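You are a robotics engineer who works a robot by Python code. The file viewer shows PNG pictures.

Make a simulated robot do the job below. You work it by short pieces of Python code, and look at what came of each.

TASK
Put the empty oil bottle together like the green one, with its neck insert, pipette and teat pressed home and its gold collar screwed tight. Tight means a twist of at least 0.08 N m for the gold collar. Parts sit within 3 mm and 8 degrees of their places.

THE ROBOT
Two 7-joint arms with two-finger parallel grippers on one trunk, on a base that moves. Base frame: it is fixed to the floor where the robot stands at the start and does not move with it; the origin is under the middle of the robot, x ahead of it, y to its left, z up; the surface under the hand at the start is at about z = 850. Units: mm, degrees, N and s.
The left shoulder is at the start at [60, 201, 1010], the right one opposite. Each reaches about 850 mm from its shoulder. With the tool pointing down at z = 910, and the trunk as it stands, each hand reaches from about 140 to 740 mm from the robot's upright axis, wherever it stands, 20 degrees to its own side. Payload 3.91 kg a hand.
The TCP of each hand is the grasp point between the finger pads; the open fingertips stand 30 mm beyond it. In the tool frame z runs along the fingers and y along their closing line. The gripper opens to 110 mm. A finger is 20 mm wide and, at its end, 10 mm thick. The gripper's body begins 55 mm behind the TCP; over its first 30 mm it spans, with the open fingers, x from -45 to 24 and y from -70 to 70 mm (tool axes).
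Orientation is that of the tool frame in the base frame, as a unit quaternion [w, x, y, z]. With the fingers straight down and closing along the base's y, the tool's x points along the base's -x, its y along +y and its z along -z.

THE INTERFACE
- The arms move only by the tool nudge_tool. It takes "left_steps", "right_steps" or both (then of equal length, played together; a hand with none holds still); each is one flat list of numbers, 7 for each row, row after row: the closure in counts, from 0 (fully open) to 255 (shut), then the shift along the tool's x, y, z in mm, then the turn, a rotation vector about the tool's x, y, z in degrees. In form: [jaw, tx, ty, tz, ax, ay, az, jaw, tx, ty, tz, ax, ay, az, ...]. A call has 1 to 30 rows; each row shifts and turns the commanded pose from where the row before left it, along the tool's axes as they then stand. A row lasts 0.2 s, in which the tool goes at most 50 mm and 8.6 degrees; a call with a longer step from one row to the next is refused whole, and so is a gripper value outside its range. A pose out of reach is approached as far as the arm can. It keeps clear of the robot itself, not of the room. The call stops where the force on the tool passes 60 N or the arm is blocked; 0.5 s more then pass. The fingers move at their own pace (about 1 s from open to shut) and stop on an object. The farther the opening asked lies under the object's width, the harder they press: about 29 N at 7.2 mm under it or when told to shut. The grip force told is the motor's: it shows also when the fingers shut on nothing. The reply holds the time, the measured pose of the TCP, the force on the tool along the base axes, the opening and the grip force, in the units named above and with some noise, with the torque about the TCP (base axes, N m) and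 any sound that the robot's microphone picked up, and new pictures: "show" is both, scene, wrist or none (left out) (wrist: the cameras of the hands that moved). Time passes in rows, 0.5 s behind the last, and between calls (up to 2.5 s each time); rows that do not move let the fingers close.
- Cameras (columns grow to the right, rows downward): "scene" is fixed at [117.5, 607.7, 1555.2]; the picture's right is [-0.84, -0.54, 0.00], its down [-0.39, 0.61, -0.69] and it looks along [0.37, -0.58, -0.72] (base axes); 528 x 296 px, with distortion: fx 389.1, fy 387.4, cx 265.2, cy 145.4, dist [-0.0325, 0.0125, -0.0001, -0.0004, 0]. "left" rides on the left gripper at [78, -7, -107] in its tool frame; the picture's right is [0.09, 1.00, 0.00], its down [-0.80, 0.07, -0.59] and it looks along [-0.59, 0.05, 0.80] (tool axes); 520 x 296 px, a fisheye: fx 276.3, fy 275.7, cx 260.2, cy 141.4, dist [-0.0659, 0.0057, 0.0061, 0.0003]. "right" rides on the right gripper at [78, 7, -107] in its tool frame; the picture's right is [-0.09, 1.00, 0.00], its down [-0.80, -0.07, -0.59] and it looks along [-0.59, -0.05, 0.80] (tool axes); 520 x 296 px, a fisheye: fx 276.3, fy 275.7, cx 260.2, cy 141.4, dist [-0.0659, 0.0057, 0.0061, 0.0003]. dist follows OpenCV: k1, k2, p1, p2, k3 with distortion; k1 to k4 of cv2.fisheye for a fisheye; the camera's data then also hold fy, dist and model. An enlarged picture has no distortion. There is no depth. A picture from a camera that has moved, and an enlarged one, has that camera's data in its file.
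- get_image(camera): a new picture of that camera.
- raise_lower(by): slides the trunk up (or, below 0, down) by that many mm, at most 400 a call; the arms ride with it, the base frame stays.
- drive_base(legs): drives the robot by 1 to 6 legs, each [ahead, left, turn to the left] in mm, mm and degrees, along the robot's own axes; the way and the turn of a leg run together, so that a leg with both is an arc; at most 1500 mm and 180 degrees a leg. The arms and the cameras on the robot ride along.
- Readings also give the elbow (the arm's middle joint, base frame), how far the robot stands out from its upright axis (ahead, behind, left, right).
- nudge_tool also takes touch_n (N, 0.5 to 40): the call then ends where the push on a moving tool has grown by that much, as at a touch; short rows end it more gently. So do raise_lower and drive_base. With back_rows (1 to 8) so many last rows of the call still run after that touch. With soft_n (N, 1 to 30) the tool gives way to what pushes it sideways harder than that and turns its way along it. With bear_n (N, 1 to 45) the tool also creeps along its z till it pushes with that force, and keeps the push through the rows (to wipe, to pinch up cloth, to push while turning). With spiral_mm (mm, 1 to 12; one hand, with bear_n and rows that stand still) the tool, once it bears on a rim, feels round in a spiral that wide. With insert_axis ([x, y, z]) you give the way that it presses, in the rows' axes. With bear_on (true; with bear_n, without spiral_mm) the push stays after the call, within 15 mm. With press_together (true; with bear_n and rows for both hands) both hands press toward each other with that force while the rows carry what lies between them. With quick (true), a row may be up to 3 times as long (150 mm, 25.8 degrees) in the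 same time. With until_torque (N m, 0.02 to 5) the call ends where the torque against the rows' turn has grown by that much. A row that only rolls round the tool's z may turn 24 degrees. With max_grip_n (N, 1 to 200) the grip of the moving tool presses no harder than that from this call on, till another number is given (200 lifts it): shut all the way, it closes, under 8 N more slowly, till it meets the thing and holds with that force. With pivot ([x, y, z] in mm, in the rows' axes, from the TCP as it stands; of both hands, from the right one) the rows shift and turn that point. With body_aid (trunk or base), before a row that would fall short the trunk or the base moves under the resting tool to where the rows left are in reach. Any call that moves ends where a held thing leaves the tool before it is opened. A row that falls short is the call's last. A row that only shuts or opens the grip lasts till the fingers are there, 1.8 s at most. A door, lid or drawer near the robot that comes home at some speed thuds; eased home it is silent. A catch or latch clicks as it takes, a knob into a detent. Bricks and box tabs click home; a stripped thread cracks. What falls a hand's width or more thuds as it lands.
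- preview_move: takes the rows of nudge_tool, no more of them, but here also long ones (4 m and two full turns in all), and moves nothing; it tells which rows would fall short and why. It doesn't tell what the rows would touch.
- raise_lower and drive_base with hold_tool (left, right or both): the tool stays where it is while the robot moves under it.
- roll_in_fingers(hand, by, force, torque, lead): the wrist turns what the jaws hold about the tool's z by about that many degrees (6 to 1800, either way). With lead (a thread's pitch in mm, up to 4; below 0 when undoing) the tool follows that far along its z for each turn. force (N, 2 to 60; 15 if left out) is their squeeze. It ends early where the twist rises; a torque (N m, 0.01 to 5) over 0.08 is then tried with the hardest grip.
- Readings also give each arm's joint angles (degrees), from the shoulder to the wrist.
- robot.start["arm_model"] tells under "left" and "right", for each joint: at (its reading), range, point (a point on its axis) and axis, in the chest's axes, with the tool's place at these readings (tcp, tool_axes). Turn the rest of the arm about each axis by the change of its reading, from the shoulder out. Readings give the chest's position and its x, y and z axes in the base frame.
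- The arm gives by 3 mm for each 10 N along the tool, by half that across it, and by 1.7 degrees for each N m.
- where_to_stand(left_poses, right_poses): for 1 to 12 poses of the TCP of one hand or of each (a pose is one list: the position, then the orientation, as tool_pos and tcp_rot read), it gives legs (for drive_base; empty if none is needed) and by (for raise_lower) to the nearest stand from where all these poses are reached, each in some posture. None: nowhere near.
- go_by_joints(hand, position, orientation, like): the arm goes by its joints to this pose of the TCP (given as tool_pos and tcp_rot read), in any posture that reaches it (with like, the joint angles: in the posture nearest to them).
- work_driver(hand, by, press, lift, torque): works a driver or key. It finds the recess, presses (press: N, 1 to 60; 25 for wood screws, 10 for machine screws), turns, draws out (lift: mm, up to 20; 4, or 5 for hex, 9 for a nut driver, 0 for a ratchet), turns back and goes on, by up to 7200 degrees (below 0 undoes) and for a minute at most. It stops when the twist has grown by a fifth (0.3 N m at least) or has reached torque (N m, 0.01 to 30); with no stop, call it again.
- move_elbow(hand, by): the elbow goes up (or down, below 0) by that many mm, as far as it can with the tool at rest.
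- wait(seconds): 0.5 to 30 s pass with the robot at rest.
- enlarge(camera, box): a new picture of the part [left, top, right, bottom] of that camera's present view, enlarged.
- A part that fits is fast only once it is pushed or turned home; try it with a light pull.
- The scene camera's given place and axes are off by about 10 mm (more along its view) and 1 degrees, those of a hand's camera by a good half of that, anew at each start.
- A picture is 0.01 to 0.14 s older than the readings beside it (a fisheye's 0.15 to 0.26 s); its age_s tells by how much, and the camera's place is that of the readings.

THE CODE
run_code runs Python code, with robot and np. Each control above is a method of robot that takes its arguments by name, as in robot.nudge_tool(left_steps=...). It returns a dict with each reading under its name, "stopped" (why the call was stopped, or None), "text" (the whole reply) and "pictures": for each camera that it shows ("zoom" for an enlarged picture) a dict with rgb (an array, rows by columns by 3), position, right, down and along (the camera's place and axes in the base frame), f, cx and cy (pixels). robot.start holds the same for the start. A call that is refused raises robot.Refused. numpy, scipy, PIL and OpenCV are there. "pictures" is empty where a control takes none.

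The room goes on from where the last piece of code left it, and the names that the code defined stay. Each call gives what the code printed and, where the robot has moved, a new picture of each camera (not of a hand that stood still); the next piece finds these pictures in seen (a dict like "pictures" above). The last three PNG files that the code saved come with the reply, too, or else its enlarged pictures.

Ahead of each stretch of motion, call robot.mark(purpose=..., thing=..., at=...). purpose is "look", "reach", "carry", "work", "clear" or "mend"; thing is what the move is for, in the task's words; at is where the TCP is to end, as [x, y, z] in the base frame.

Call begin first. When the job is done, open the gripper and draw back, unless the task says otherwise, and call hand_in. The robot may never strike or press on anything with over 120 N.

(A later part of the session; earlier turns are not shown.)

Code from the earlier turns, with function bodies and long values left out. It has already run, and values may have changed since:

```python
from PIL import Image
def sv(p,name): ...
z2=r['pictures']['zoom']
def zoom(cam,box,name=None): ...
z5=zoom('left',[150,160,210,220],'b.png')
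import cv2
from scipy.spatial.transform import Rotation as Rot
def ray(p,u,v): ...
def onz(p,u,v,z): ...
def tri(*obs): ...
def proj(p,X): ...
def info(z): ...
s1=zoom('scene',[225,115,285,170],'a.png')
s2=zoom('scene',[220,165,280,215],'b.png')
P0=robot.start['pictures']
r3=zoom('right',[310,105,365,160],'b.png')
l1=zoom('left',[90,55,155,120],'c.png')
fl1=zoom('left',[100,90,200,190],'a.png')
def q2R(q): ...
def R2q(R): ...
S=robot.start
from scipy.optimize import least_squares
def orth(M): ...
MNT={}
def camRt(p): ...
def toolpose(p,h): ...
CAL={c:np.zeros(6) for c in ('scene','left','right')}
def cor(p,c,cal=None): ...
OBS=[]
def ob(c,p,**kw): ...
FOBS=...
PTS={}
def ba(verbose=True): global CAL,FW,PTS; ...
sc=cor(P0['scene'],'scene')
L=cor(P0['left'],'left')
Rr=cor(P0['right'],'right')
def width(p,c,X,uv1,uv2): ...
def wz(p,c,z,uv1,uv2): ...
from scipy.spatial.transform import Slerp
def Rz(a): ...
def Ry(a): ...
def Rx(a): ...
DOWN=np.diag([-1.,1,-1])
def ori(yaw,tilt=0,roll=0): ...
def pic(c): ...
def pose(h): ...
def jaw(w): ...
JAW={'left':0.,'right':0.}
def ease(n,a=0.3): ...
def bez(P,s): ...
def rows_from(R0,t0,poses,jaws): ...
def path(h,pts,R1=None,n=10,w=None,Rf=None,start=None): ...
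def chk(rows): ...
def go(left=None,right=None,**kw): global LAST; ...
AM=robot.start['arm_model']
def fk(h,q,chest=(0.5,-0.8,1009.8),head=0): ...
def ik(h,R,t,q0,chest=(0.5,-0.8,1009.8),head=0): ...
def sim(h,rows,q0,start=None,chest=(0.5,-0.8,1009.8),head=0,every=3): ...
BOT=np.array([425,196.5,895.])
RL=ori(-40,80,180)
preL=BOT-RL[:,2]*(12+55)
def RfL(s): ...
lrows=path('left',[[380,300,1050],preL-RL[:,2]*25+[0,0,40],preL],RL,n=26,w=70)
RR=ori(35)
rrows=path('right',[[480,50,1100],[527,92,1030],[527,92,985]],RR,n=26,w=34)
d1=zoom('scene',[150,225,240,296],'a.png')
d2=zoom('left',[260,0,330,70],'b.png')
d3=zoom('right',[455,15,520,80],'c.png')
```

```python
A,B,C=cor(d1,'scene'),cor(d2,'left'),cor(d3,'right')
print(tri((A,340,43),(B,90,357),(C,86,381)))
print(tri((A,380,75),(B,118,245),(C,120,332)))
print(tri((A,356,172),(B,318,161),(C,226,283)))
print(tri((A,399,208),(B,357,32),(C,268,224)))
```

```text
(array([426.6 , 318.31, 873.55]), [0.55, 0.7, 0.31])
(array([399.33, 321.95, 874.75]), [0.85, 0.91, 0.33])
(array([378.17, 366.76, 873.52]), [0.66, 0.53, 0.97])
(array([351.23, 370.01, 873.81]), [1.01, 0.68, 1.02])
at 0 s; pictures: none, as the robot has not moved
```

```python
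RL=ori(-37,80,180)
preL=BOT-RL[:,2]*(12+50)+[0,0,14]
lrows=path('left',[[380,295,1060],preL-RL[:,2]*20+[0,0,40],preL],RL,n=26,w=66)
rrows=path('right',[[480,50,1100],[527,92,1030],[527,92,965]],RR,n=26,w=34)
print(chk(lrows),chk(rrows),preL)
robot.mark(purpose='reach',thing='empty oil bottle and neck insert',at=[527,92,907])
r=go(lrows,rrows)
print(pose('left'),pose('right'))
```

```text
(26, np.float64(15.9), np.float64(7.5)) (26, np.float64(16.7), np.float64(1.7)) [376.24 233.25 919.77]
clock: 6.4
left_tool_pos: [375.3, 232.9, 918.4]
left_tcp_rot: [0.207, 0.726, -0.243, 0.61]
left_wrist_force: [-0.3, -0.6, 0.4]
left_torque: [-0.03, -0.01, -0.01]
left_grip_width: 66.0
left_grasp_force: 0.0
left_joint angles: [35.2, 26.9, -12.9, 140.0, 96.2, 72.3, -1.6]
left_elbow: [185.3, 386.8, 1266.4]
right_tool_pos: [525.4, 92.0, 966.4]
right_tcp_rot: [0.001, -0.3, 0.954, 0.001]
right_wrist_force: [0.1, -0.2, -0.1]
right_torque: [0.04, 0.01, -0.03]
right_grip_width: 34.4
right_grasp_force: 0.1
right_joint angles: [-24.0, 59.6, 25.4, 57.2, -37.4, 82.5, 15.7]
right_elbow: [327.9, -150.3, 1212.2]
left joints allow a turn about the tool's z of: [170.0, -170.0]
right joints allow a turn about the tool's z of: [170.0, -200.0]
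trunk travel left (down, up): [-454.0, 136.0]
robot x, y, heading: [1.6, -0.6, 0.1]
stands out: [578.0, 287.0, 467.0, 293.0]
chest position: [1.9, 1.1, 1010.3]
chest axes: [[1.0, 0.0, -0.002], [0.0, 1.0, -0.0011], [0.002, 0.0011, 1.0]]
(array([[ 0.14, -0.61,  0.78],
       [-0.1 , -0.8 , -0.6 ],
       [ 0.99,  0.  , -0.17]]), array([375.53, 232.15, 918.24])) (array([[-0.82, -0.57,  0.  ],
       [-0.57,  0.82,  0.  ],
       [-0.  , -0.  , -1.  ]]), array([526.35,  91.83, 965.77]))
at 6 s; pictures: scene, right, left
```

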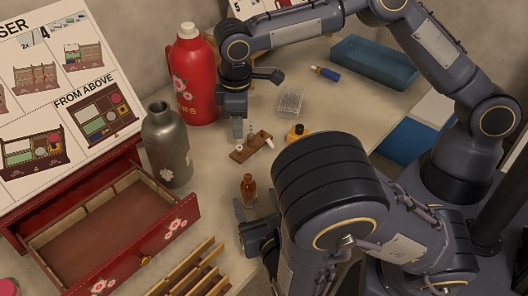

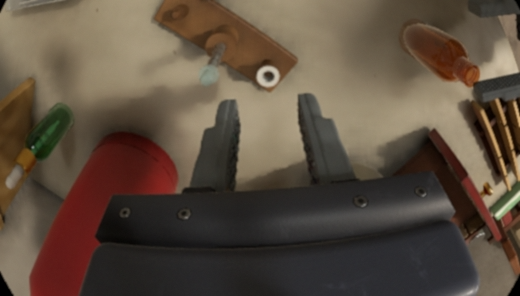

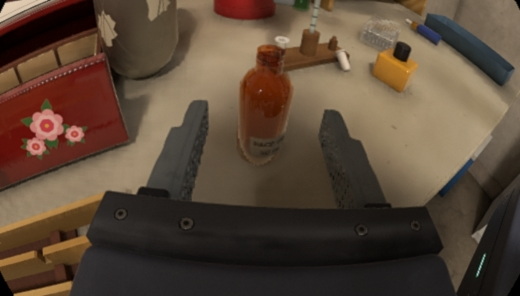

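```python
P1=dict(seen)
def tile(zs,name,cols=2):
    H=max(z['rgb'].shape[0] for z in zs); W=max(z['rgb'].shape[1] for z in zs)
    rows=(len(zs)+cols-1)//cols; im=np.zeros((H*rows,W*cols,3),np.uint8)
    for i,z in enumerate(zs):
        a=z['rgb']; im[i//cols*H:i//cols*H+a.shape[0],i%cols*W:i%cols*W+a.shape[1]]=a
    Image.fromarray(im).save(name)
e1=zoom('right',[195,35,325,135],'a.png')
e2=zoom('left',[245,25,305,85],'b.png')
e3=zoom('left',[285,0,365,80],'c.png')
```

```text
at 6 s; pictures: a.png, b.png, c.png
```

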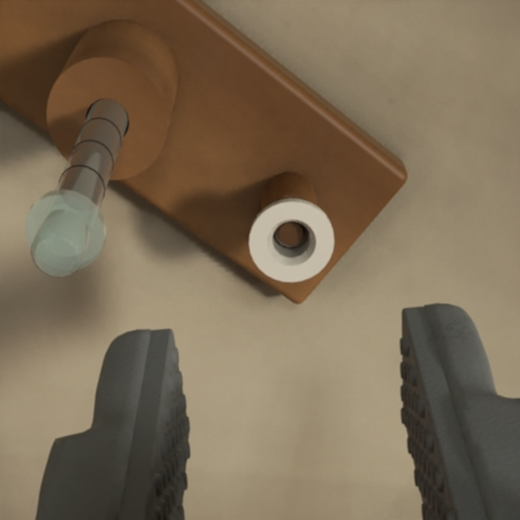

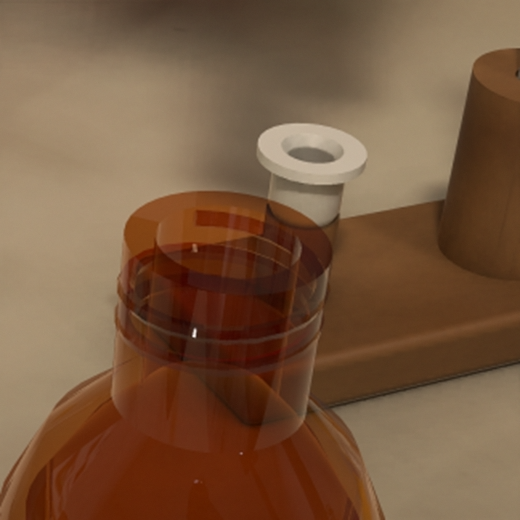

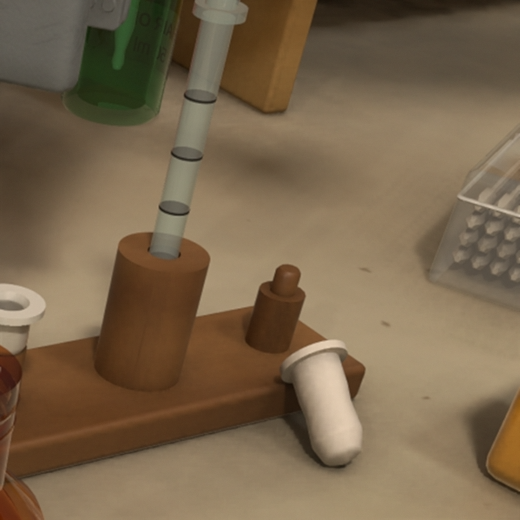

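```python
e4=zoom('right',[243,50,293,100],'a.png')
e5=zoom('right',[435,45,515,115],'b.png')
e6=zoom('left',[185,30,345,190],'c.png')
```

```text
at 6 s; pictures: a.png, b.png, c.png
```

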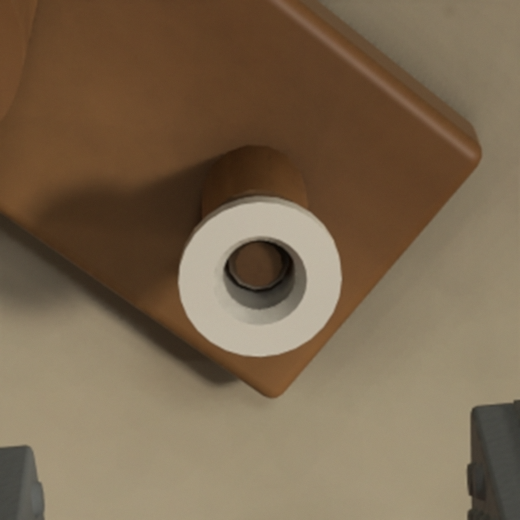

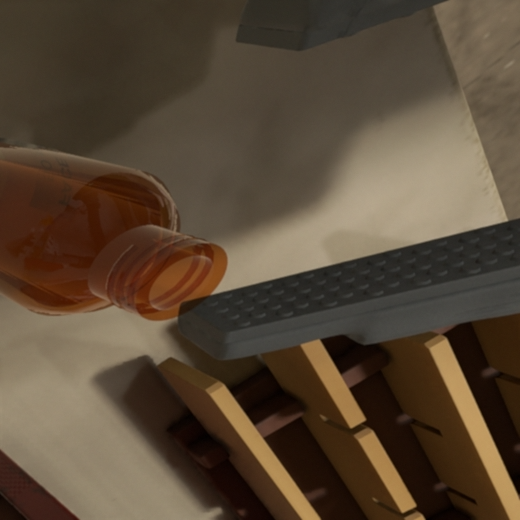

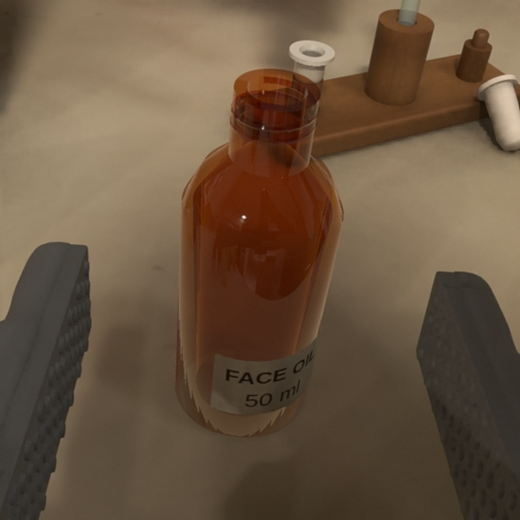

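```python
OBS[:]=[o for o in OBS if not o[2].startswith('rk')]
ob('right',e4,ins=(260,279)); ob('left',e2,ins=(312.5,149.5),mouth=(227.5,242,2))
ob('right',e5,mouth=(181,279,2)); ob('right',e1,pip=(58,252,2),hold=(108,120,2))
ob('left',e3,hold=(164,253),peg=(288,268,2))
ob('left',l1,hold=(238,328,2)); ob('right',r3,hold=(218,203,2)); ob('scene',s1,hold=(243,114,2))
FOBS+=[('right',e1,1,-17.1,172,329),('right',e1,1,17.1,402,309),('left',e6,1,-33,88,245),('left',e6,1,33,437,271),('left',e6,-1,33,417,347)]
ba()
def circ(c,r,n=(0,0,1),k=48):
    n=np.array(n,float); n/=np.linalg.norm(n); a=np.cross(n,[1,0,0] if abs(n[0])<.9 else [0,1,0]); a/=np.linalg.norm(a); b=np.cross(n,a)
    t=np.linspace(0,2*np.pi,k); return np.array(c)+r*(np.outer(np.cos(t),a)+np.outer(np.sin(t),b))
def over(p,c,curves,col=(0,255,0)):
    im=np.ascontiguousarray(p['rgb']).astype(np.uint8).copy()
    for cv in curves:
        for u,v in proj(cor(p,c),cv):
            if 0<=u<im.shape[1] and 0<=v<im.shape[0]: cv2.circle(im,(int(round(u)),int(round(v))),1,col,-1)
    return {'rgb':im}
I=PTS['ins'];M=PTS['mouth']
cs=[circ(I,8.8),circ(I-[0,0,1.5],8.8),circ(I-[0,0,10],6.1),circ(M,9),circ(M,6.2),circ([M[0],M[1],850],18.3)]
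tile([over(e2,'left',cs),over(e4,'right',cs),over(e6,'left',cs),over(e5,'right',cs)],'a.png')
```

```text
scene [ 6.    2.75 -3.12  0.92 -0.57 -0.89] +- [4.69 5.01 6.41 0.32 0.29 0.4 ]
left [-1.7  -6.35 -1.51 -0.14 -0.59 -0.  ] +- [0.2  0.43 0.42 0.08 0.05 0.08]
right [-6.35 -1.21 -3.44  0.07  0.44  0.49] +- [0.24 0.36 0.43 0.09 0.07 0.08]
finger [ 9.44 30.67] rms 1.0286701441013895
hold [519.16  50.95 890.28] +- [0.33 0.27 0.46]
ins [524.75  92.77 884.81] +- [0.21 0.16 0.32]
mouth [424.72 194.59 940.94] +- [0.27 0.27 0.23]
peg [512.93   8.45 880.03] +- [0.55 0.56 0.67]
pip [518.89  50.8  949.42] +- [0.37 0.21 0.59]
ycap [428.85 -29.58 906.6 ] +- [0.76 0.79 1.44]
  resid right mouth 315 [-3.26  0.62]
  resid right mouth 181 [ 3.3  -0.75]
  resid right 1 -17.1 [2.98 0.42]
  resid right 1 17.1 [-1.91  0.79]
  resid left -1 33 [-0.87  3.18]
at 6 s; pictures: a.png
```

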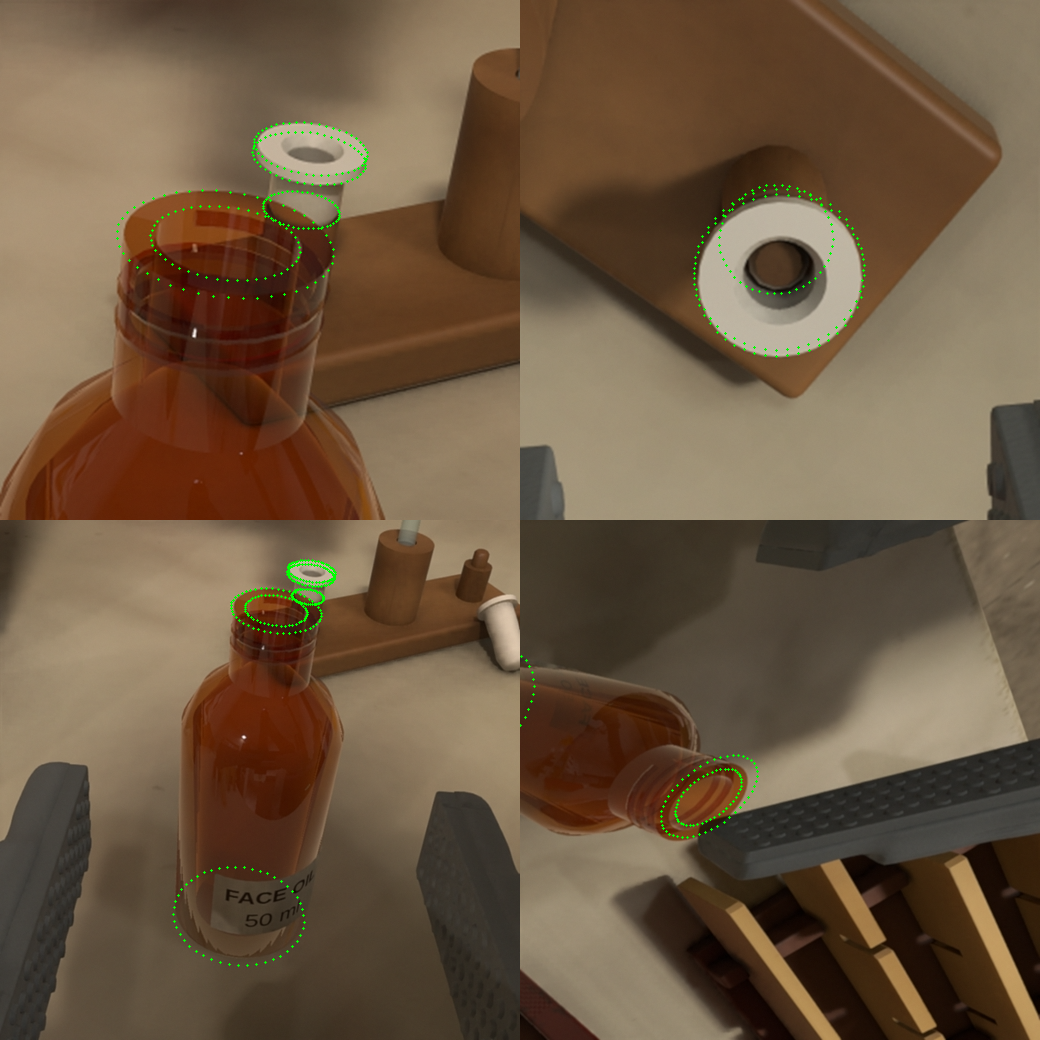

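```python
def cor(p,c,cal=None):
    k=(cal or CAL)[c]; Rc,tc=camRt(p)
    R=Rc@Rot.from_rotvec(np.radians(k[3:6])).as_matrix()
    q=dict(p); q['position']=tc+Rc@k[:3]; q['right'],q['down'],q['along']=R.T
    if len(k)>6:
        q['f']=p['f']*(1+k[6]/100); q['fy']=p.get('fy',p['f'])*(1+k[6]/100)
    return q
CAL={c:np.append(CAL[c][:6],0) for c in CAL}
def ba(verbose=True,fs=0.5,tzs=0.5):
    global CAL,PTS,FW
    names=sorted({o[2] for o in OBS if sum(1 for q in OBS if q[2]==o[2])>1})
    X0=[PTS[n] if n in PTS else tri(*[(cor(o[1],o[0]),o[3],o[4]) for o in OBS if o[2]==n])[0] for n in names]
    cams=['scene','left','right']
    x0=np.concatenate([CAL[c] for c in cams]+[[9.5,30,0]]+X0)
    use=[o for o in OBS if o[2] in names]
    def res(x):
        cal={c:x[7*i:7*i+7] for i,c in enumerate(cams)}; w,tz,dy=x[21:24]; X=dict(zip(names,x[24:].reshape(-1,3)))
        r=[]
        for c,p,n,u,v,s in use: r+=list((proj(cor(p,c,cal),X[n])[0]-[u,v])/s)
        for c,p,sx,y,u,v in FOBS:
            R,t=toolpose(p,c); r+=list((proj(cor(p,c,cal),t+R@np.array([sx*w,y+np.sign(y)*dy,tz]))[0]-[u,v])/((1.5 if sx>0 else 3)*max(1,p['f']/1250)))
        r+=list(cal['scene']/[10,10,15,1,1,1,fs])+list(cal['left']/[5,5,7,.6,.6,.6,fs])+list(cal['right']/[5,5,7,.6,.6,.6,fs])+[(w-10)/2,(tz-30)/tzs,dy/1]
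        return np.array(r)
    s=least_squares(res,x0); x=s.x
    CAL={c:x[7*i:7*i+7] for i,c in enumerate(cams)}; FW=x[21:24]; PTS=dict(zip(names,x[24:].reshape(-1,3)))
    sd=np.sqrt(np.diag(np.linalg.inv(s.jac.T@s.jac)))
    if verbose:
        np.set_printoptions(precision=2,suppress=True)
        for i,c in enumerate(cams): print(c,CAL[c],'+-',sd[7*i:7*i+7])
        print('finger',FW,'rms',np.sqrt(np.mean(s.fun**2)))
        for i,n in enumerate(names): print(n,PTS[n],'+-',sd[24+3*i:27+3*i])
        for i,o in enumerate(use+FOBS):
            e=s.fun[2*i:2*i+2]
            if np.abs(e).max()>1.6: print('  resid',o[0],o[2],o[3],e)
ba(fs=1.0); ba(fs=0.01)
```

```text
scene [ 6.05  2.85 -5.44  0.96 -0.53 -0.91 -0.17] +- [4.77 5.13 9.29 0.33 0.3  0.4  0.87]
left [-1.72 -5.89 -6.34 -0.15 -0.56  0.06  0.66] +- [0.37 0.47 1.41 0.1  0.11 0.09 0.71]
right [-5.92 -0.3  -8.07  0.16  0.27  0.45  0.6 ] +- [0.47 0.39 0.97 0.1  0.15 0.1  0.58]
finger [ 9.68 30.23  1.08] rms 0.683936349417541
hold [518.78  50.3  890.87] +- [0.47 0.34 0.72]
ins [524.4   92.44 885.39] +- [0.31 0.23 0.53]
mouth [423.61 195.2  942.45] +- [0.32 0.3  0.36]
peg [512.46   7.84 880.63] +- [0.72 0.62 0.96]
pip [518.32  50.25 950.72] +- [0.49 0.26 0.8 ]
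ycap [427.93 -30.07 907.77] +- [0.85 0.86 1.57]
  resid right peg 137 [1.03 1.61]
  resid right ins 409 [ 1.63 -0.69]
  resid left -1 33 [-0.    1.67]
scene [ 5.29  4.06 -7.56  1.04 -0.47 -0.85 -0.  ] +- [4.7  5.   6.47 0.31 0.3  0.4  0.01]
left [-2.01 -5.99 -5.48 -0.19 -0.47  0.05  0.  ] +- [0.23 0.43 0.77 0.09 0.05 0.09 0.01]
right [-5.57 -0.36 -7.45  0.12  0.15  0.44  0.  ] +- [0.28 0.38 0.74 0.09 0.09 0.09 0.01]
finger [ 9.7  30.2   1.14] rms 0.697612695203669
hold [518.53  50.12 891.33] +- [0.36 0.31 0.51]
ins [524.24  92.27 885.74] +- [0.25 0.19 0.37]
mouth [423.59 195.26 942.5 ] +- [0.32 0.29 0.35]
peg [512.14   7.58 881.15] +- [0.58 0.58 0.71]
pip [518.06  50.17 951.27] +- [0.41 0.24 0.66]
ycap [427.68 -30.34 907.95] +- [0.8  0.81 1.48]
  resid right mouth 315 [-1.68  0.3 ]
  resid right mouth 181 [1.73 0.09]
  resid left -1 33 [0.02 1.69]
at 6 s; pictures: none, as the robot has not moved
```

```python
BOT=np.array([423.7,195.2,897.])
gL=BOT-RL[:,2]*12
lrows=path('left',[gL-RL[:,2]*20,gL],RL,n=9,w=52)
rrows=path('right',[[524.3,92.3,935],[524.3,92.3,913.3]],RR,n=9,w=28)
print(chk(lrows),chk(rrows))
robot.mark(purpose='reach',thing='empty oil bottle and neck insert',at=[524.3,92.3,913.3])
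r=go(lrows,rrows)
print(pose('left'),gL,pose('right'))
f1=zoom('right',[225,75,310,160],'a.png'); f2=zoom('left',[235,20,335,120],'b.png'); f3=zoom('left',[190,50,340,200],'c.png')
```

```text
(9, np.float64(8.4), np.float64(0.1)) (9, np.float64(8.1), np.float64(0.0))
clock: 8.6
left_tool_pos: [413.7, 204.5, 899.4]
left_tcp_rot: [0.2, 0.728, -0.241, 0.61]
left_wrist_force: [-0.8, 0.7, 0.0]
left_torque: [-0.04, 0.03, 0.03]
left_grip_width: 52.3
left_grasp_force: 0.1
left_joint angles: [29.3, 34.1, -7.7, 137.2, 108.8, 69.4, -6.9]
left_elbow: [223.5, 384.0, 1243.1]
right_tool_pos: [523.7, 92.3, 913.1]
right_tcp_rot: [0.0, -0.3, 0.954, 0.0]
right_wrist_force: [0.3, 0.1, 0.3]
right_torque: [-0.01, 0.0, -0.01]
right_grip_width: 28.1
right_grasp_force: 0.1
right_joint angles: [-22.6, 62.2, 23.8, 62.1, -38.4, 75.4, 17.4]
right_elbow: [334.9, -145.4, 1197.8]
left joints allow a turn about the tool's z of: [170.0, -180.0]
right joints allow a turn about the tool's z of: [200.0, -200.0]
trunk travel left (down, up): [-454.0, 136.0]
robot x, y, heading: [1.6, -0.6, 0.1]
stands out: [576.0, 287.0, 460.0, 292.0]
chest position: [2.0, 1.1, 1010.3]
chest axes: [[1.0, 0.0, -0.0021], [0.0, 1.0, -0.0011], [0.0021, 0.0011, 1.0]]
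(array([[ 0.14, -0.6 ,  0.79],
       [-0.11, -0.8 , -0.59],
       [ 0.98, -0.  , -0.18]]), array([414.6 , 203.98, 900.  ])) [414.26 202.31 899.08] (array([[-0.82, -0.57,  0.  ],
       [-0.57,  0.82, -0.  ],
       [ 0.  , -0.  , -1.  ]]), array([524.28,  92.45, 912.22]))
at 9 s; pictures: scene, right, left, a.png, b.png, c.png
```

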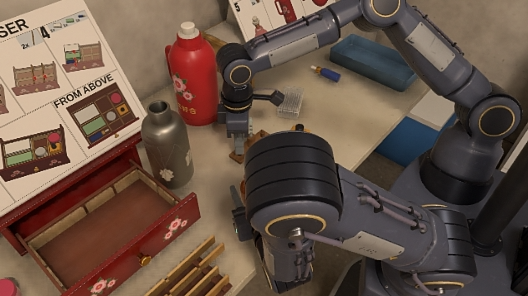

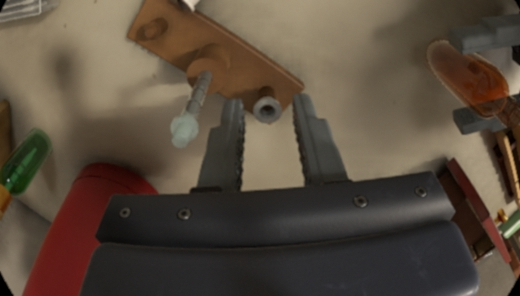

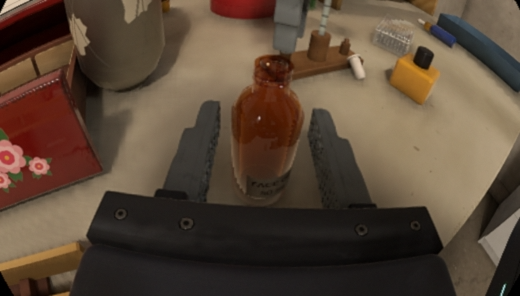

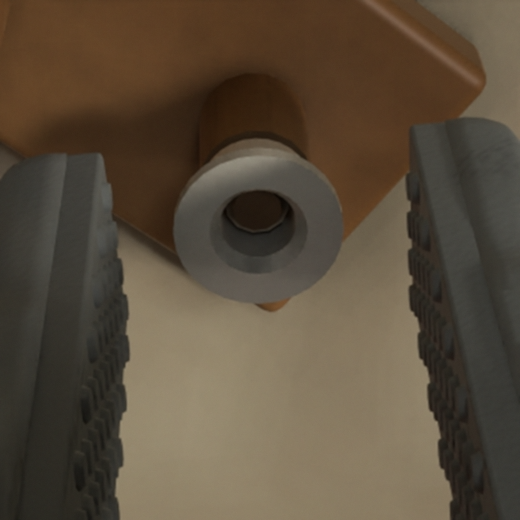

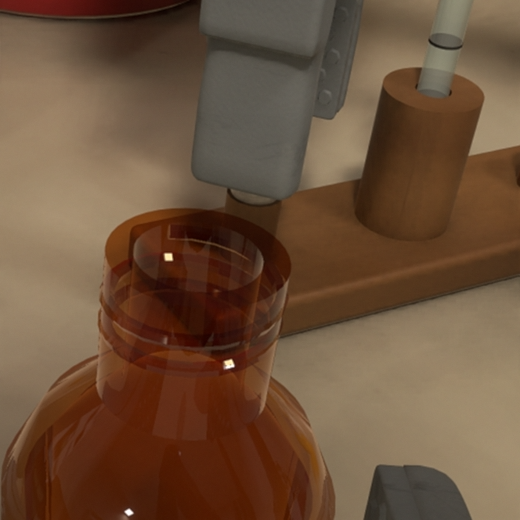

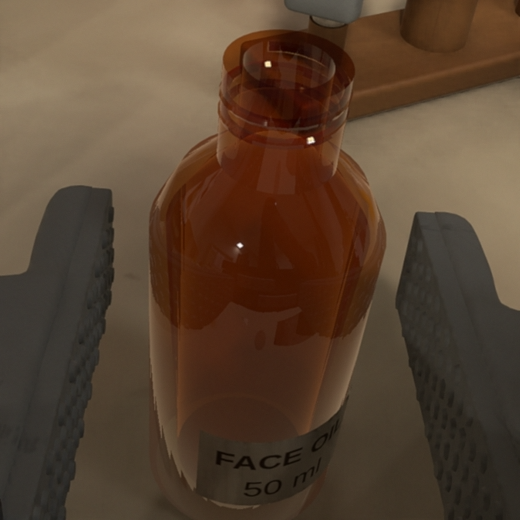

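```python
ob('right',f1,ins=(258.5,228)); ob('left',f2,mouth=(198.5,258,2))
FOBS+=[('right',f1,1,-14.05,102,154),('right',f1,1,14.05,411,126),('left',f3,1,-26.1,112,190),('left',f3,1,26.1,415,213)]
ba(fs=0.3)
def intool(h,X):
    R,t=pose(h); return R.T@(np.array(X)-t)
print('ins in tool',intool('right',PTS['ins']))
M=PTS['mouth']; print('bottle in left',intool('left',[M[0],M[1],897]))
print(pose('left')[0][2])
I=PTS['ins']
cs=[circ(I,8.6),circ(I-[0,0,10],6.0),circ(M,8.8),circ(M,6.1),circ([M[0],M[1],853],18)]
tile([over(f1,'right',cs),over(f2,'left',cs),over(e6,'left',cs),over(e2,'left',cs)],'a.png')
```

```text
scene [ 2.81  4.8  -9.26  1.06 -0.31 -0.84 -0.03] +- [4.68 5.   6.87 0.31 0.29 0.4  0.3 ]
left [-1.54 -5.22 -7.29 -0.12 -0.59  0.12  0.72] +- [0.22 0.39 0.77 0.08 0.06 0.08 0.28]
right [-5.07  1.19 -8.22  0.39 -0.04  0.47 -0.27] +- [0.27 0.31 0.69 0.08 0.09 0.09 0.27]
finger [ 9.64 29.21  1.11] rms 1.2864222836602832
hold [518.81  49.88 890.57] +- [0.37 0.3  0.52]
ins [524.39  92.01 884.79] +- [0.22 0.15 0.36]
mouth [423.59 196.15 942.45] +- [0.28 0.27 0.3 ]
peg [512.42   7.14 880.2 ] +- [0.59 0.57 0.73]
pip [518.47  50.09 951.08] +- [0.41 0.23 0.66]
ycap [427.5  -30.74 907.37] +- [0.79 0.81 1.49]
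  resid right peg 137 [0.99 1.98]
  resid right ins 260 [-2.03 -4.6 ]
  resid left mouth 227.5 [-5.71 -0.5 ]
  resid right ins 258.5 [1.06 4.54]
  resid left mouth 198.5 [6.27 0.41]
  resid right 1 -55 [ 1.92 -0.15]
  resid right 1 55 [-1.76 -0.46]
ins in tool [ 0.13 -0.36 27.43]
bottle in left [-0.87  0.9  12.23]
[ 0.98 -0.   -0.18]
at 9 s; pictures: a.png
```

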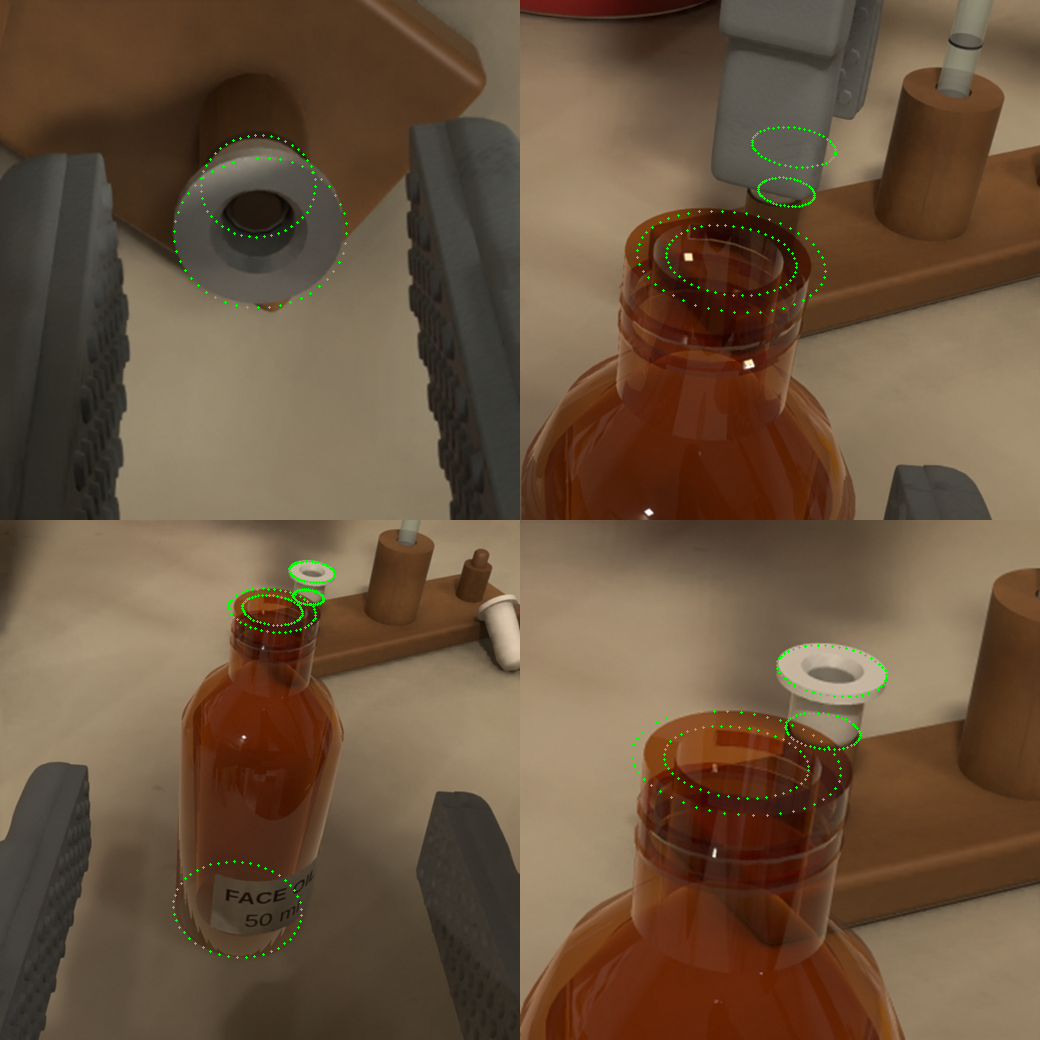

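```python
PE={}
def key(p,c): return (c,)+tuple(np.round(p['position'],1))+tuple(np.round(p['along'],4))
def pert(p,c,pe=None):
    if c=='scene': return p
    e=(PE if pe is None else pe).get(key(p,c))
    if e is None: return p
    R,t=toolpose(p,c); R=Rot.from_rotvec(np.radians(e[3:])).as_matrix()@R; t=t+e[:3]
    m,Rm=MNT[c]; q=dict(p); q['position']=t+R@m; q['right'],q['down'],q['along']=(R@Rm).T; return q
def full(p,c): return cor(pert(p,c),c)
def tcam(p,c):
    "the picture's camera in its own tool frame"
    m,Rm=MNT[c]; q=dict(p); q['position']=m; q['right'],q['down'],q['along']=Rm.T; return cor(q,c)
def ba(verbose=True,fs=0.2,tzs=0.4,sp=0.5,sr=0.15):
    global CAL,PTS,FW,PE
    names=sorted({o[2] for o in OBS if sum(1 for q in OBS if q[2]==o[2])>1})
    X0=[PTS[n] if n in PTS else tri(*[(cor(o[1],o[0]),o[3],o[4]) for o in OBS if o[2]==n])[0] for n in names]
    cams=['scene','left','right']; use=[o for o in OBS if o[2] in names]
    keys=sorted({key(o[1],o[0]) for o in use if o[0]!='scene'}); N=24+3*len(names)
    x0=np.concatenate([CAL[c] for c in cams]+[[9.5,30,1]]+X0+[PE.get(k,np.zeros(6)) for k in keys])
    def res(x):
        cal={c:x[7*i:7*i+7] for i,c in enumerate(cams)}; w,tz,dy=x[21:24]; X=dict(zip(names,x[24:N].reshape(-1,3))); pe=dict(zip(keys,x[N:].reshape(-1,6)))
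        r=[]
        for c,p,n,u,v,s in use: r+=list((proj(cor(pert(p,c,pe),c,cal),X[n])[0]-[u,v])/s)
        for c,p,sx,y,u,v in FOBS:
            R,t=toolpose(p,c); r+=list((proj(cor(p,c,cal),t+R@np.array([sx*w,y+np.sign(y)*dy,tz]))[0]-[u,v])/((1.5 if sx>0 else 3)*max(1,p['f']/1250)))
        r+=list(cal['scene']/[10,10,15,1,1,1,fs])+list(cal['left']/[5,5,7,.6,.6,.6,fs])+list(cal['right']/[5,5,7,.6,.6,.6,fs])+[(w-10)/2,(tz-30)/tzs,dy/1]
        r+=list((x[N:].reshape(-1,6)/[sp,sp,sp,sr,sr,sr]).ravel())
        return np.array(r)
    s=least_squares(res,x0,method='lm'); x=s.x
    CAL={c:x[7*i:7*i+7] for i,c in enumerate(cams)}; FW=x[21:24]; PTS=dict(zip(names,x[24:N].reshape(-1,3))); PE=dict(zip(keys,x[N:].reshape(-1,6)))
    sd=np.sqrt(np.diag(np.linalg.inv(s.jac.T@s.jac)))
    if verbose:
        np.set_printoptions(precision=2,suppress=True)
        for i,c in enumerate(cams): print(c,CAL[c],'+-',sd[7*i:7*i+7])
        print('finger',FW,'rms',np.sqrt(np.mean(s.fun**2)))
        for i,n in enumerate(names): print(n,PTS[n],'+-',sd[24+3*i:27+3*i])
        for k in keys: print(k[0],np.array(k[1:4]),PE[k])
        for i,o in enumerate(use+FOBS):
            e=s.fun[2*i:2*i+2]
            if np.abs(e).max()>1.6: print('  resid',o[0],o[2],o[3],e)
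def over(p,c,curves,col=(0,255,0),cam=None):
    im=np.ascontiguousarray(p['rgb']).astype(np.uint8).copy(); q=cam or full(p,c)
    for cv in curves:
        for u,v in proj(q,cv):
            if 0<=u<im.shape[1] and 0<=v<im.shape[0]: cv2.circle(im,(int(round(u)),int(round(v))),1,col,-1)
    return {'rgb':im}
ob('left',f2,hold=(434,91,2))
ba()
def tp(h): return toolpose(pert(pic(h),h),h)
def intool(h,X):
    R,t=tp(h); return R.T@(np.array(X)-t)
print('ins in tool',intool('right',PTS['ins']))
M=PTS['mouth']; print('bottle in left',intool('left',[M[0],M[1],897]),tp('left')[0][2])
```

```text
scene [ 3.39  3.62 -6.26  0.96 -0.38 -0.85 -0.01] +- [4.84 5.16 6.69 0.33 0.31 0.41 0.2 ]
left [-1.97 -5.78 -5.   -0.23 -0.46  0.18  0.02] +- [0.42 0.56 0.72 0.17 0.13 0.11 0.2 ]
right [-5.4   0.7  -6.29  0.38  0.1   0.47 -0.  ] +- [0.56 0.58 0.73 0.19 0.19 0.11 0.2 ]
finger [ 9.5  29.65  0.82] rms 0.5943048494185467
hold [519.19  50.05 889.52] +- [0.55 0.43 0.78]
ins [524.81  92.26 883.98] +- [0.49 0.36 0.69]
mouth [424.22 195.69 941.53] +- [0.44 0.44 0.48]
peg [512.76   7.58 879.31] +- [0.75 0.66 1.  ]
pip [518.83  50.15 949.85] +- [0.58 0.36 0.81]
ycap [428.25 -30.3  906.33] +- [0.87 0.87 1.64]
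left [ 306.6  293.9 1013.2] [ 0.48  0.77 -0.19  0.09  0.09  0.03]
left [ 314.9  297.  1281.3] [ 0.07  0.05 -0.09  0.03  0.04  0.03]
left [345.2 264.2 995.6] [-0.8  -0.74 -0.14  0.03 -0.06 -0.04]
right [ 297.3  -35.4 1222.2] [ 0.11  0.08 -0.11  0.   -0.05  0.02]
right [ 456.3   53.8 1019.3] [ 0.54  0.45  0.4   0.02 -0.02  0.  ]
right [ 458.3   52.9 1072.7] [-0.38 -0.63  0.13 -0.05  0.09 -0.02]
ins in tool [ 0.36 -0.46 28.64]
bottle in left [-0.56 -0.18 13.17] [ 0.98 -0.   -0.18]
at 9 s; pictures: none, as the robot has not moved
```

```python
r=go([255,0,0,0,0,0,0]*3,[jaw(28),0.3,-0.4,1.6,0,0,0]+[255,0,0,0,0,0,0]*2,max_grip_n=20)
print(pose('left'),pose('right'))
g1=zoom('right',[225,75,310,160],'a.png'); g2=zoom('left',[235,20,335,120],'b.png')
```

```text
clock: 10.5
left_tool_pos: [413.7, 204.6, 899.9]
left_tcp_rot: [0.204, 0.728, -0.242, 0.609]
left_wrist_force: [-0.4, -0.9, 0.2]
left_mean force: [-0.06, 0.34, -0.07]
left_torque: [-0.01, -0.01, -0.02]
left_grip_width: 36.2
left_grasp_force: 17.2
left_joint angles: [29.3, 33.8, -7.7, 137.2, 108.7, 69.2, -6.3]
left_elbow: [222.1, 384.8, 1243.2]
right_tool_pos: [524.0, 91.8, 911.5]
right_tcp_rot: [-0.001, -0.299, 0.954, -0.001]
right_wrist_force: [0.3, 0.8, -1.1]
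right_mean force: [-0.3, -0.02, 0.17]
right_torque: [0.01, -0.01, 0.02]
right_grip_width: 15.9
right_grasp_force: 16.9
right_joint angles: [-22.7, 62.4, 23.7, 61.9, -38.4, 75.6, 17.3]
right_elbow: [336.2, -149.3, 1197.6]
left joints allow a turn about the tool's z of: [170.0, -180.0]
right joints allow a turn about the tool's z of: [200.0, -200.0]
trunk travel left (down, up): [-454.0, 136.0]
robot x, y, heading: [1.6, -0.6, 0.1]
stands out: [577.0, 287.0, 459.0, 292.0]
chest position: [2.0, 1.1, 1010.3]
chest axes: [[1.0, 0.0, -0.0021], [0.0, 1.0, -0.0011], [0.0021, 0.0011, 1.0]]
(array([[ 0.14, -0.6 ,  0.79],
       [-0.11, -0.8 , -0.59],
       [ 0.98,  0.  , -0.18]]), array([413.97, 203.75, 899.71])) (array([[-0.82, -0.57, -0.  ],
       [-0.57,  0.82, -0.  ],
       [ 0.  , -0.  , -1.  ]]), array([525.05,  93.44, 911.26]))
at 11 s; pictures: scene, right, left, a.png, b.png
```

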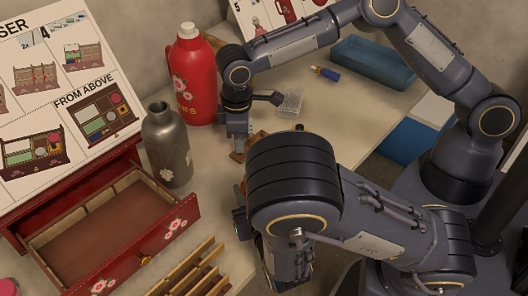

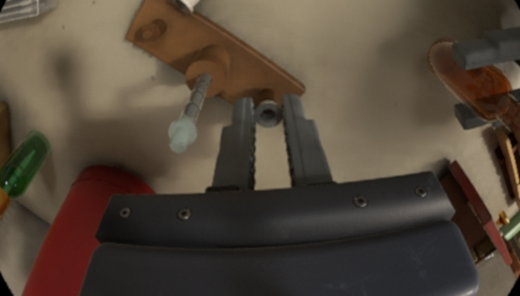

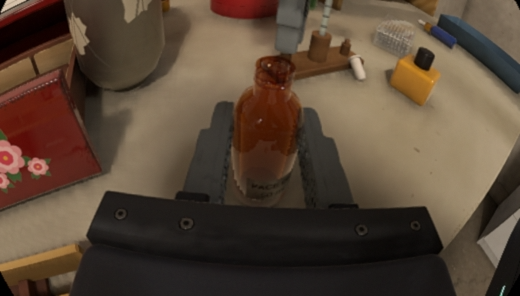

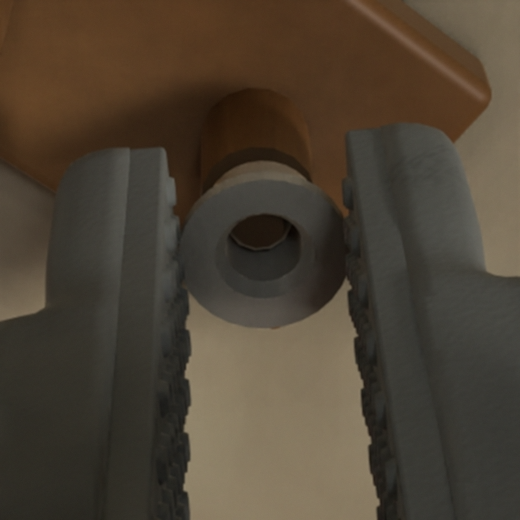

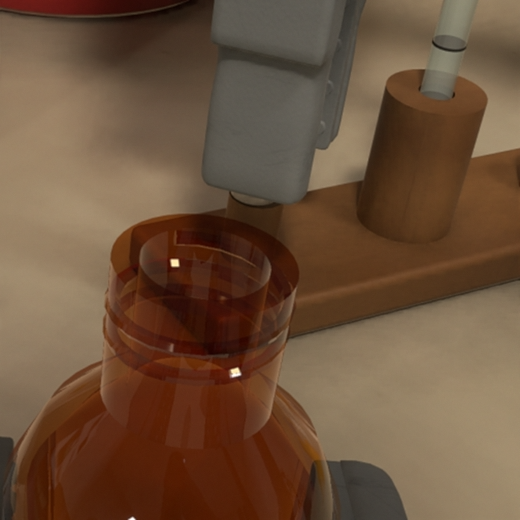

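```python
CMD={'right':(RR.copy(),np.array([524.1,92.1,911.5])),'left':(pose('left')[0],np.array([414.0,204.2,899.75]))}
def adv(h,rows):
    R,t=CMD[h]
    for a in np.array(rows).reshape(-1,7): t=t+R@a[1:4]; R=R@Rot.from_rotvec(np.radians(a[4:])).as_matrix()
    CMD[h]=(R,t)
def meas(h,r=None):
    r=r or LAST; R1,t1=pose(h); R2=q2R(r[h+'_tcp_rot']); return orth(R1+R2),(t1+np.array(r[h+'_tool_pos']))/2
SKIP=('elbow','chest','stands','trunk','joints allow')
def say(r): print('\n'.join(l for l in r['text'].split('\n') if not any(s in l[:24] for s in SKIP)))
def go(left=None,right=None,**kw):
    global LAST
    k={}
    if left is not None: k['left_steps']=[float(x) for x in left]
    if right is not None: k['right_steps']=[float(x) for x in right]
    r=robot.nudge_tool(**k,**kw); LAST=r; say(r)
    for h,rows in (('left',left),('right',right)):
        if rows is None: continue
        JAW[h]=rows[-7]; adv(h,rows); Rm,tm=meas(h,r)
        if r['stopped'] or 'bear_n' in kw or 'soft_n' in kw or np.linalg.norm(tm-CMD[h][1])>3:
            print(h,'cmd reset; was',CMD[h][1]); CMD[h]=(CMD[h][0] if Rot.from_matrix(Rm@CMD[h][0].T).magnitude()<0.015 else Rm,tm)
        print(h,'cmd',CMD[h][1],'meas-cmd',tm-CMD[h][1],np.degrees(Rot.from_matrix(Rm@CMD[h][0].T).as_rotvec()))
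    print('stopped:',r['stopped']); return r
_path=path
def path(h,pts,R1=None,n=10,w=None,Rf=None,start=None): return _path(h,pts,R1,n,w,Rf,start or CMD[h])
H=np.array([424.2,195.6,992])
rows=path('right',[[524.1,92.1,950],[524.1,92.1,990],[490,130,1025],[424.2,195.6,1020],H],n=20)
print(chk(rows))
robot.mark(purpose='carry',thing='neck insert',at=[424.2,195.6,970])
r=go(right=rows)
h1=zoom('right',[225,55,315,145],'a.png'); h2=zoom('left',[225,0,325,100],'b.png')
```

```text
(20, np.float64(16.7), np.float64(0.0))
clock: 14.9
left_tool_pos: [413.7, 204.6, 899.9]
left_tcp_rot: [0.203, 0.728, -0.241, 0.609]
left_wrist_force: [-0.1, -0.5, -0.1]
left_torque: [0.03, 0.01, 0.02]
left_grip_width: 36.2
left_grasp_force: 17.0
left_joint angles: [29.2, 33.7, -7.7, 137.3, 108.8, 69.1, -6.2]
right_tool_pos: [424.1, 195.6, 993.7]
right_tcp_rot: [-0.001, -0.299, 0.954, -0.001]
right_wrist_force: [-0.6, 0.0, -1.0]
right_torque: [-0.02, 0.01, -0.02]
right_grip_width: 15.9
right_grasp_force: 17.1
right_joint angles: [-38.1, 60.6, 27.0, 57.9, -34.6, 84.8, 30.3]
robot x, y, heading: [1.6, -0.6, 0.1]
right cmd [424.2 195.6 992. ] meas-cmd [ 0.81 -0.05  0.79] [-0.18  0.07 -0.19]
stopped: None
at 15 s; pictures: scene, right, a.png, b.png
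```

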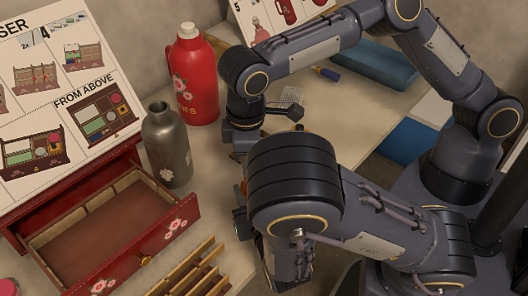

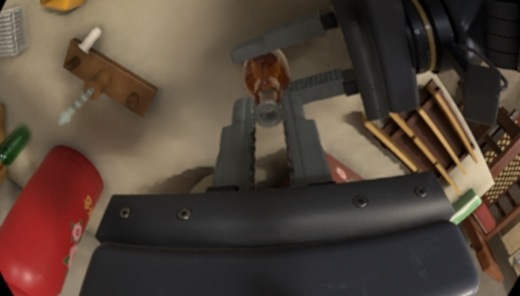

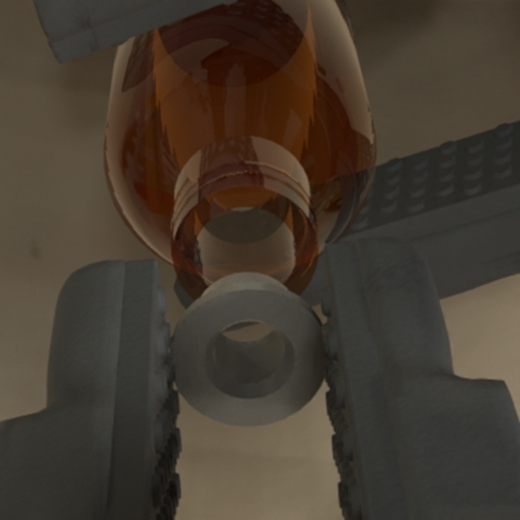

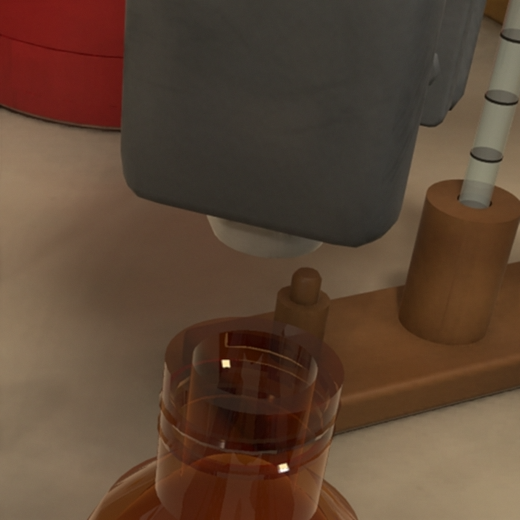

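```python
def bright(p,g=2.0):
    q=dict(p); q['rgb']=np.clip(p['rgb'].astype(float)*g,0,255).astype(np.uint8); return q
A=full(h1,'right');B=full(h2,'left')
Mo,e=tri((A,246,245),(B,254,363)); print(Mo,e)
Ib,e=tri((A,249,315),(B,266,231)); print(Ib,e)
It=onz(A,250,357,Ib[2]+10.5); print(It)
cs=[circ(Mo,8.7),circ(Mo,6.0),circ(Ib,5.2),circ(It,8.4)]
tile([over(bright(h1),'right',cs),over(bright(h2),'left',cs),bright(h1),bright(h2)],'a.png')
print(onz(tcam(h1,'right'),250,357,26.8))
```

```text
[425.44 195.58 940.67] [0.58, 0.58]
[426.52 196.11 954.29] [1.23, 1.23]
[427.18 196.36 964.79]
[-1.43  0.05 26.8 ]
at 15 s; pictures: a.png
```

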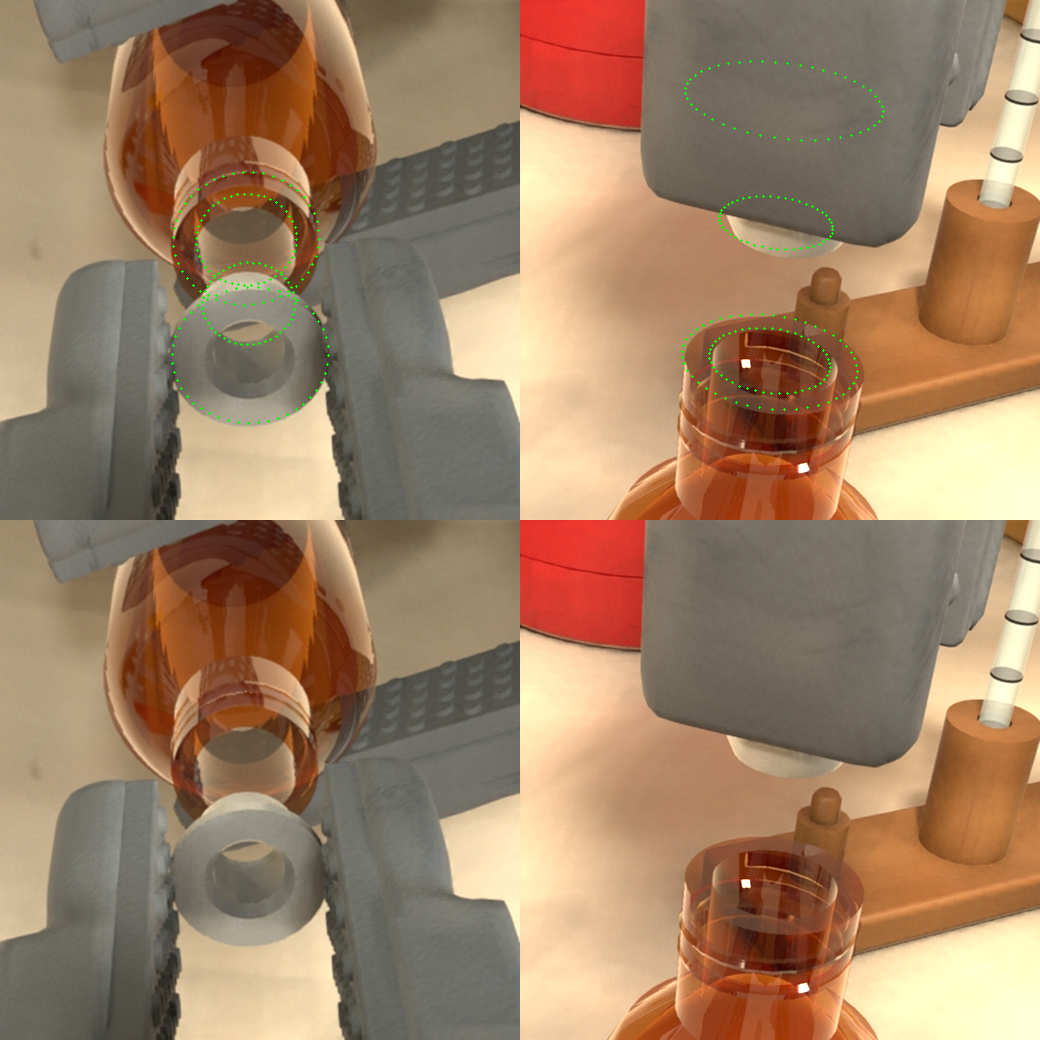

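```python
def lateral(obs,at):
    "obs: (cam, uv of the held part, uv of the target); returns xy of part minus target"
    A=[];b=[]
    for q,a,t in obs:
        o,d1=ray(q,*a); o,d2=ray(q,*t); D=np.linalg.norm((np.array(at)-o)[:2])
        a1=np.arctan2(d1[1],d1[0]); a2=np.arctan2(d2[1],d2[0])
        A.append([-np.sin(a2),np.cos(a2)]); b.append(D*np.sin(a1-a2))
    print('lateral',np.array(b)); return np.linalg.lstsq(np.array(A),np.array(b),rcond=None)[0]
off=lateral([(A,(250,357),(245.5,245)),(B,(266,226),(254,364))],Mo); print(off)
```

```text
lateral [-0.22  0.64]
[0.72 0.21]
at 15 s; pictures: none, as the robot has not moved
```

```python
def line(h,steps,w=None):
    R,t=CMD[h]; j=JAW[h] if w is None else jaw(w); out=[]
    for s in steps: out+=[j]+list(R.T@np.array(s,float))+[0,0,0]
    return out
robot.mark(purpose='carry',thing='neck insert',at=[423.5,195.4,970])
r=go(right=line('right',[[-0.5,-0.15,-4],[-0.2,-0.05,-4],[0,0,-3]]+[[0,0,-1.5]]*9),touch_n=5)
h1=zoom('right',[225,65,315,155]); h2=zoom('left',[225,20,325,120]); tile([bright(h1),bright(h2)],'a.png')
```

```text
clock: 18.0
left_tool_pos: [413.8, 204.9, 899.9]
left_tcp_rot: [0.204, 0.728, -0.241, 0.609]
left_wrist_force: [-0.3, 0.8, -0.6]
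left_torque: [-0.07, 0.04, 0.07]
left_grip_width: 36.2
left_grasp_force: 17.2
left_joint angles: [29.3, 33.7, -7.7, 137.2, 108.8, 69.2, -6.1]
right_tool_pos: [423.7, 194.7, 972.0]
right_tcp_rot: [-0.002, -0.299, 0.954, -0.001]
right_wrist_force: [0.2, -1.3, 0.9]
right_torque: [0.0, -0.02, 0.0]
right_grip_width: 15.9
right_grasp_force: 17.1
right_joint angles: [-37.6, 61.4, 26.4, 60.3, -34.9, 81.8, 31.0]
robot x, y, heading: [1.6, -0.6, 0.1]
heard: snap
stopped in row 12 (right hand): the force on the tool changed by as much as was asked; the commanded pose now lies on the row's line, as far along as the tool got
right cmd reset; was [423.5 195.4 967.5]
right cmd [423.59 195.41 971.72] meas-cmd [0. 0. 0.] [-0.21  0.21 -0.19]
stopped: stopped in row 12 (right hand): the force on the tool changed by as much as was asked; the commanded pose now lies on the row's line, as far along as the tool got
at 18 s; pictures: scene, right, a.png
```

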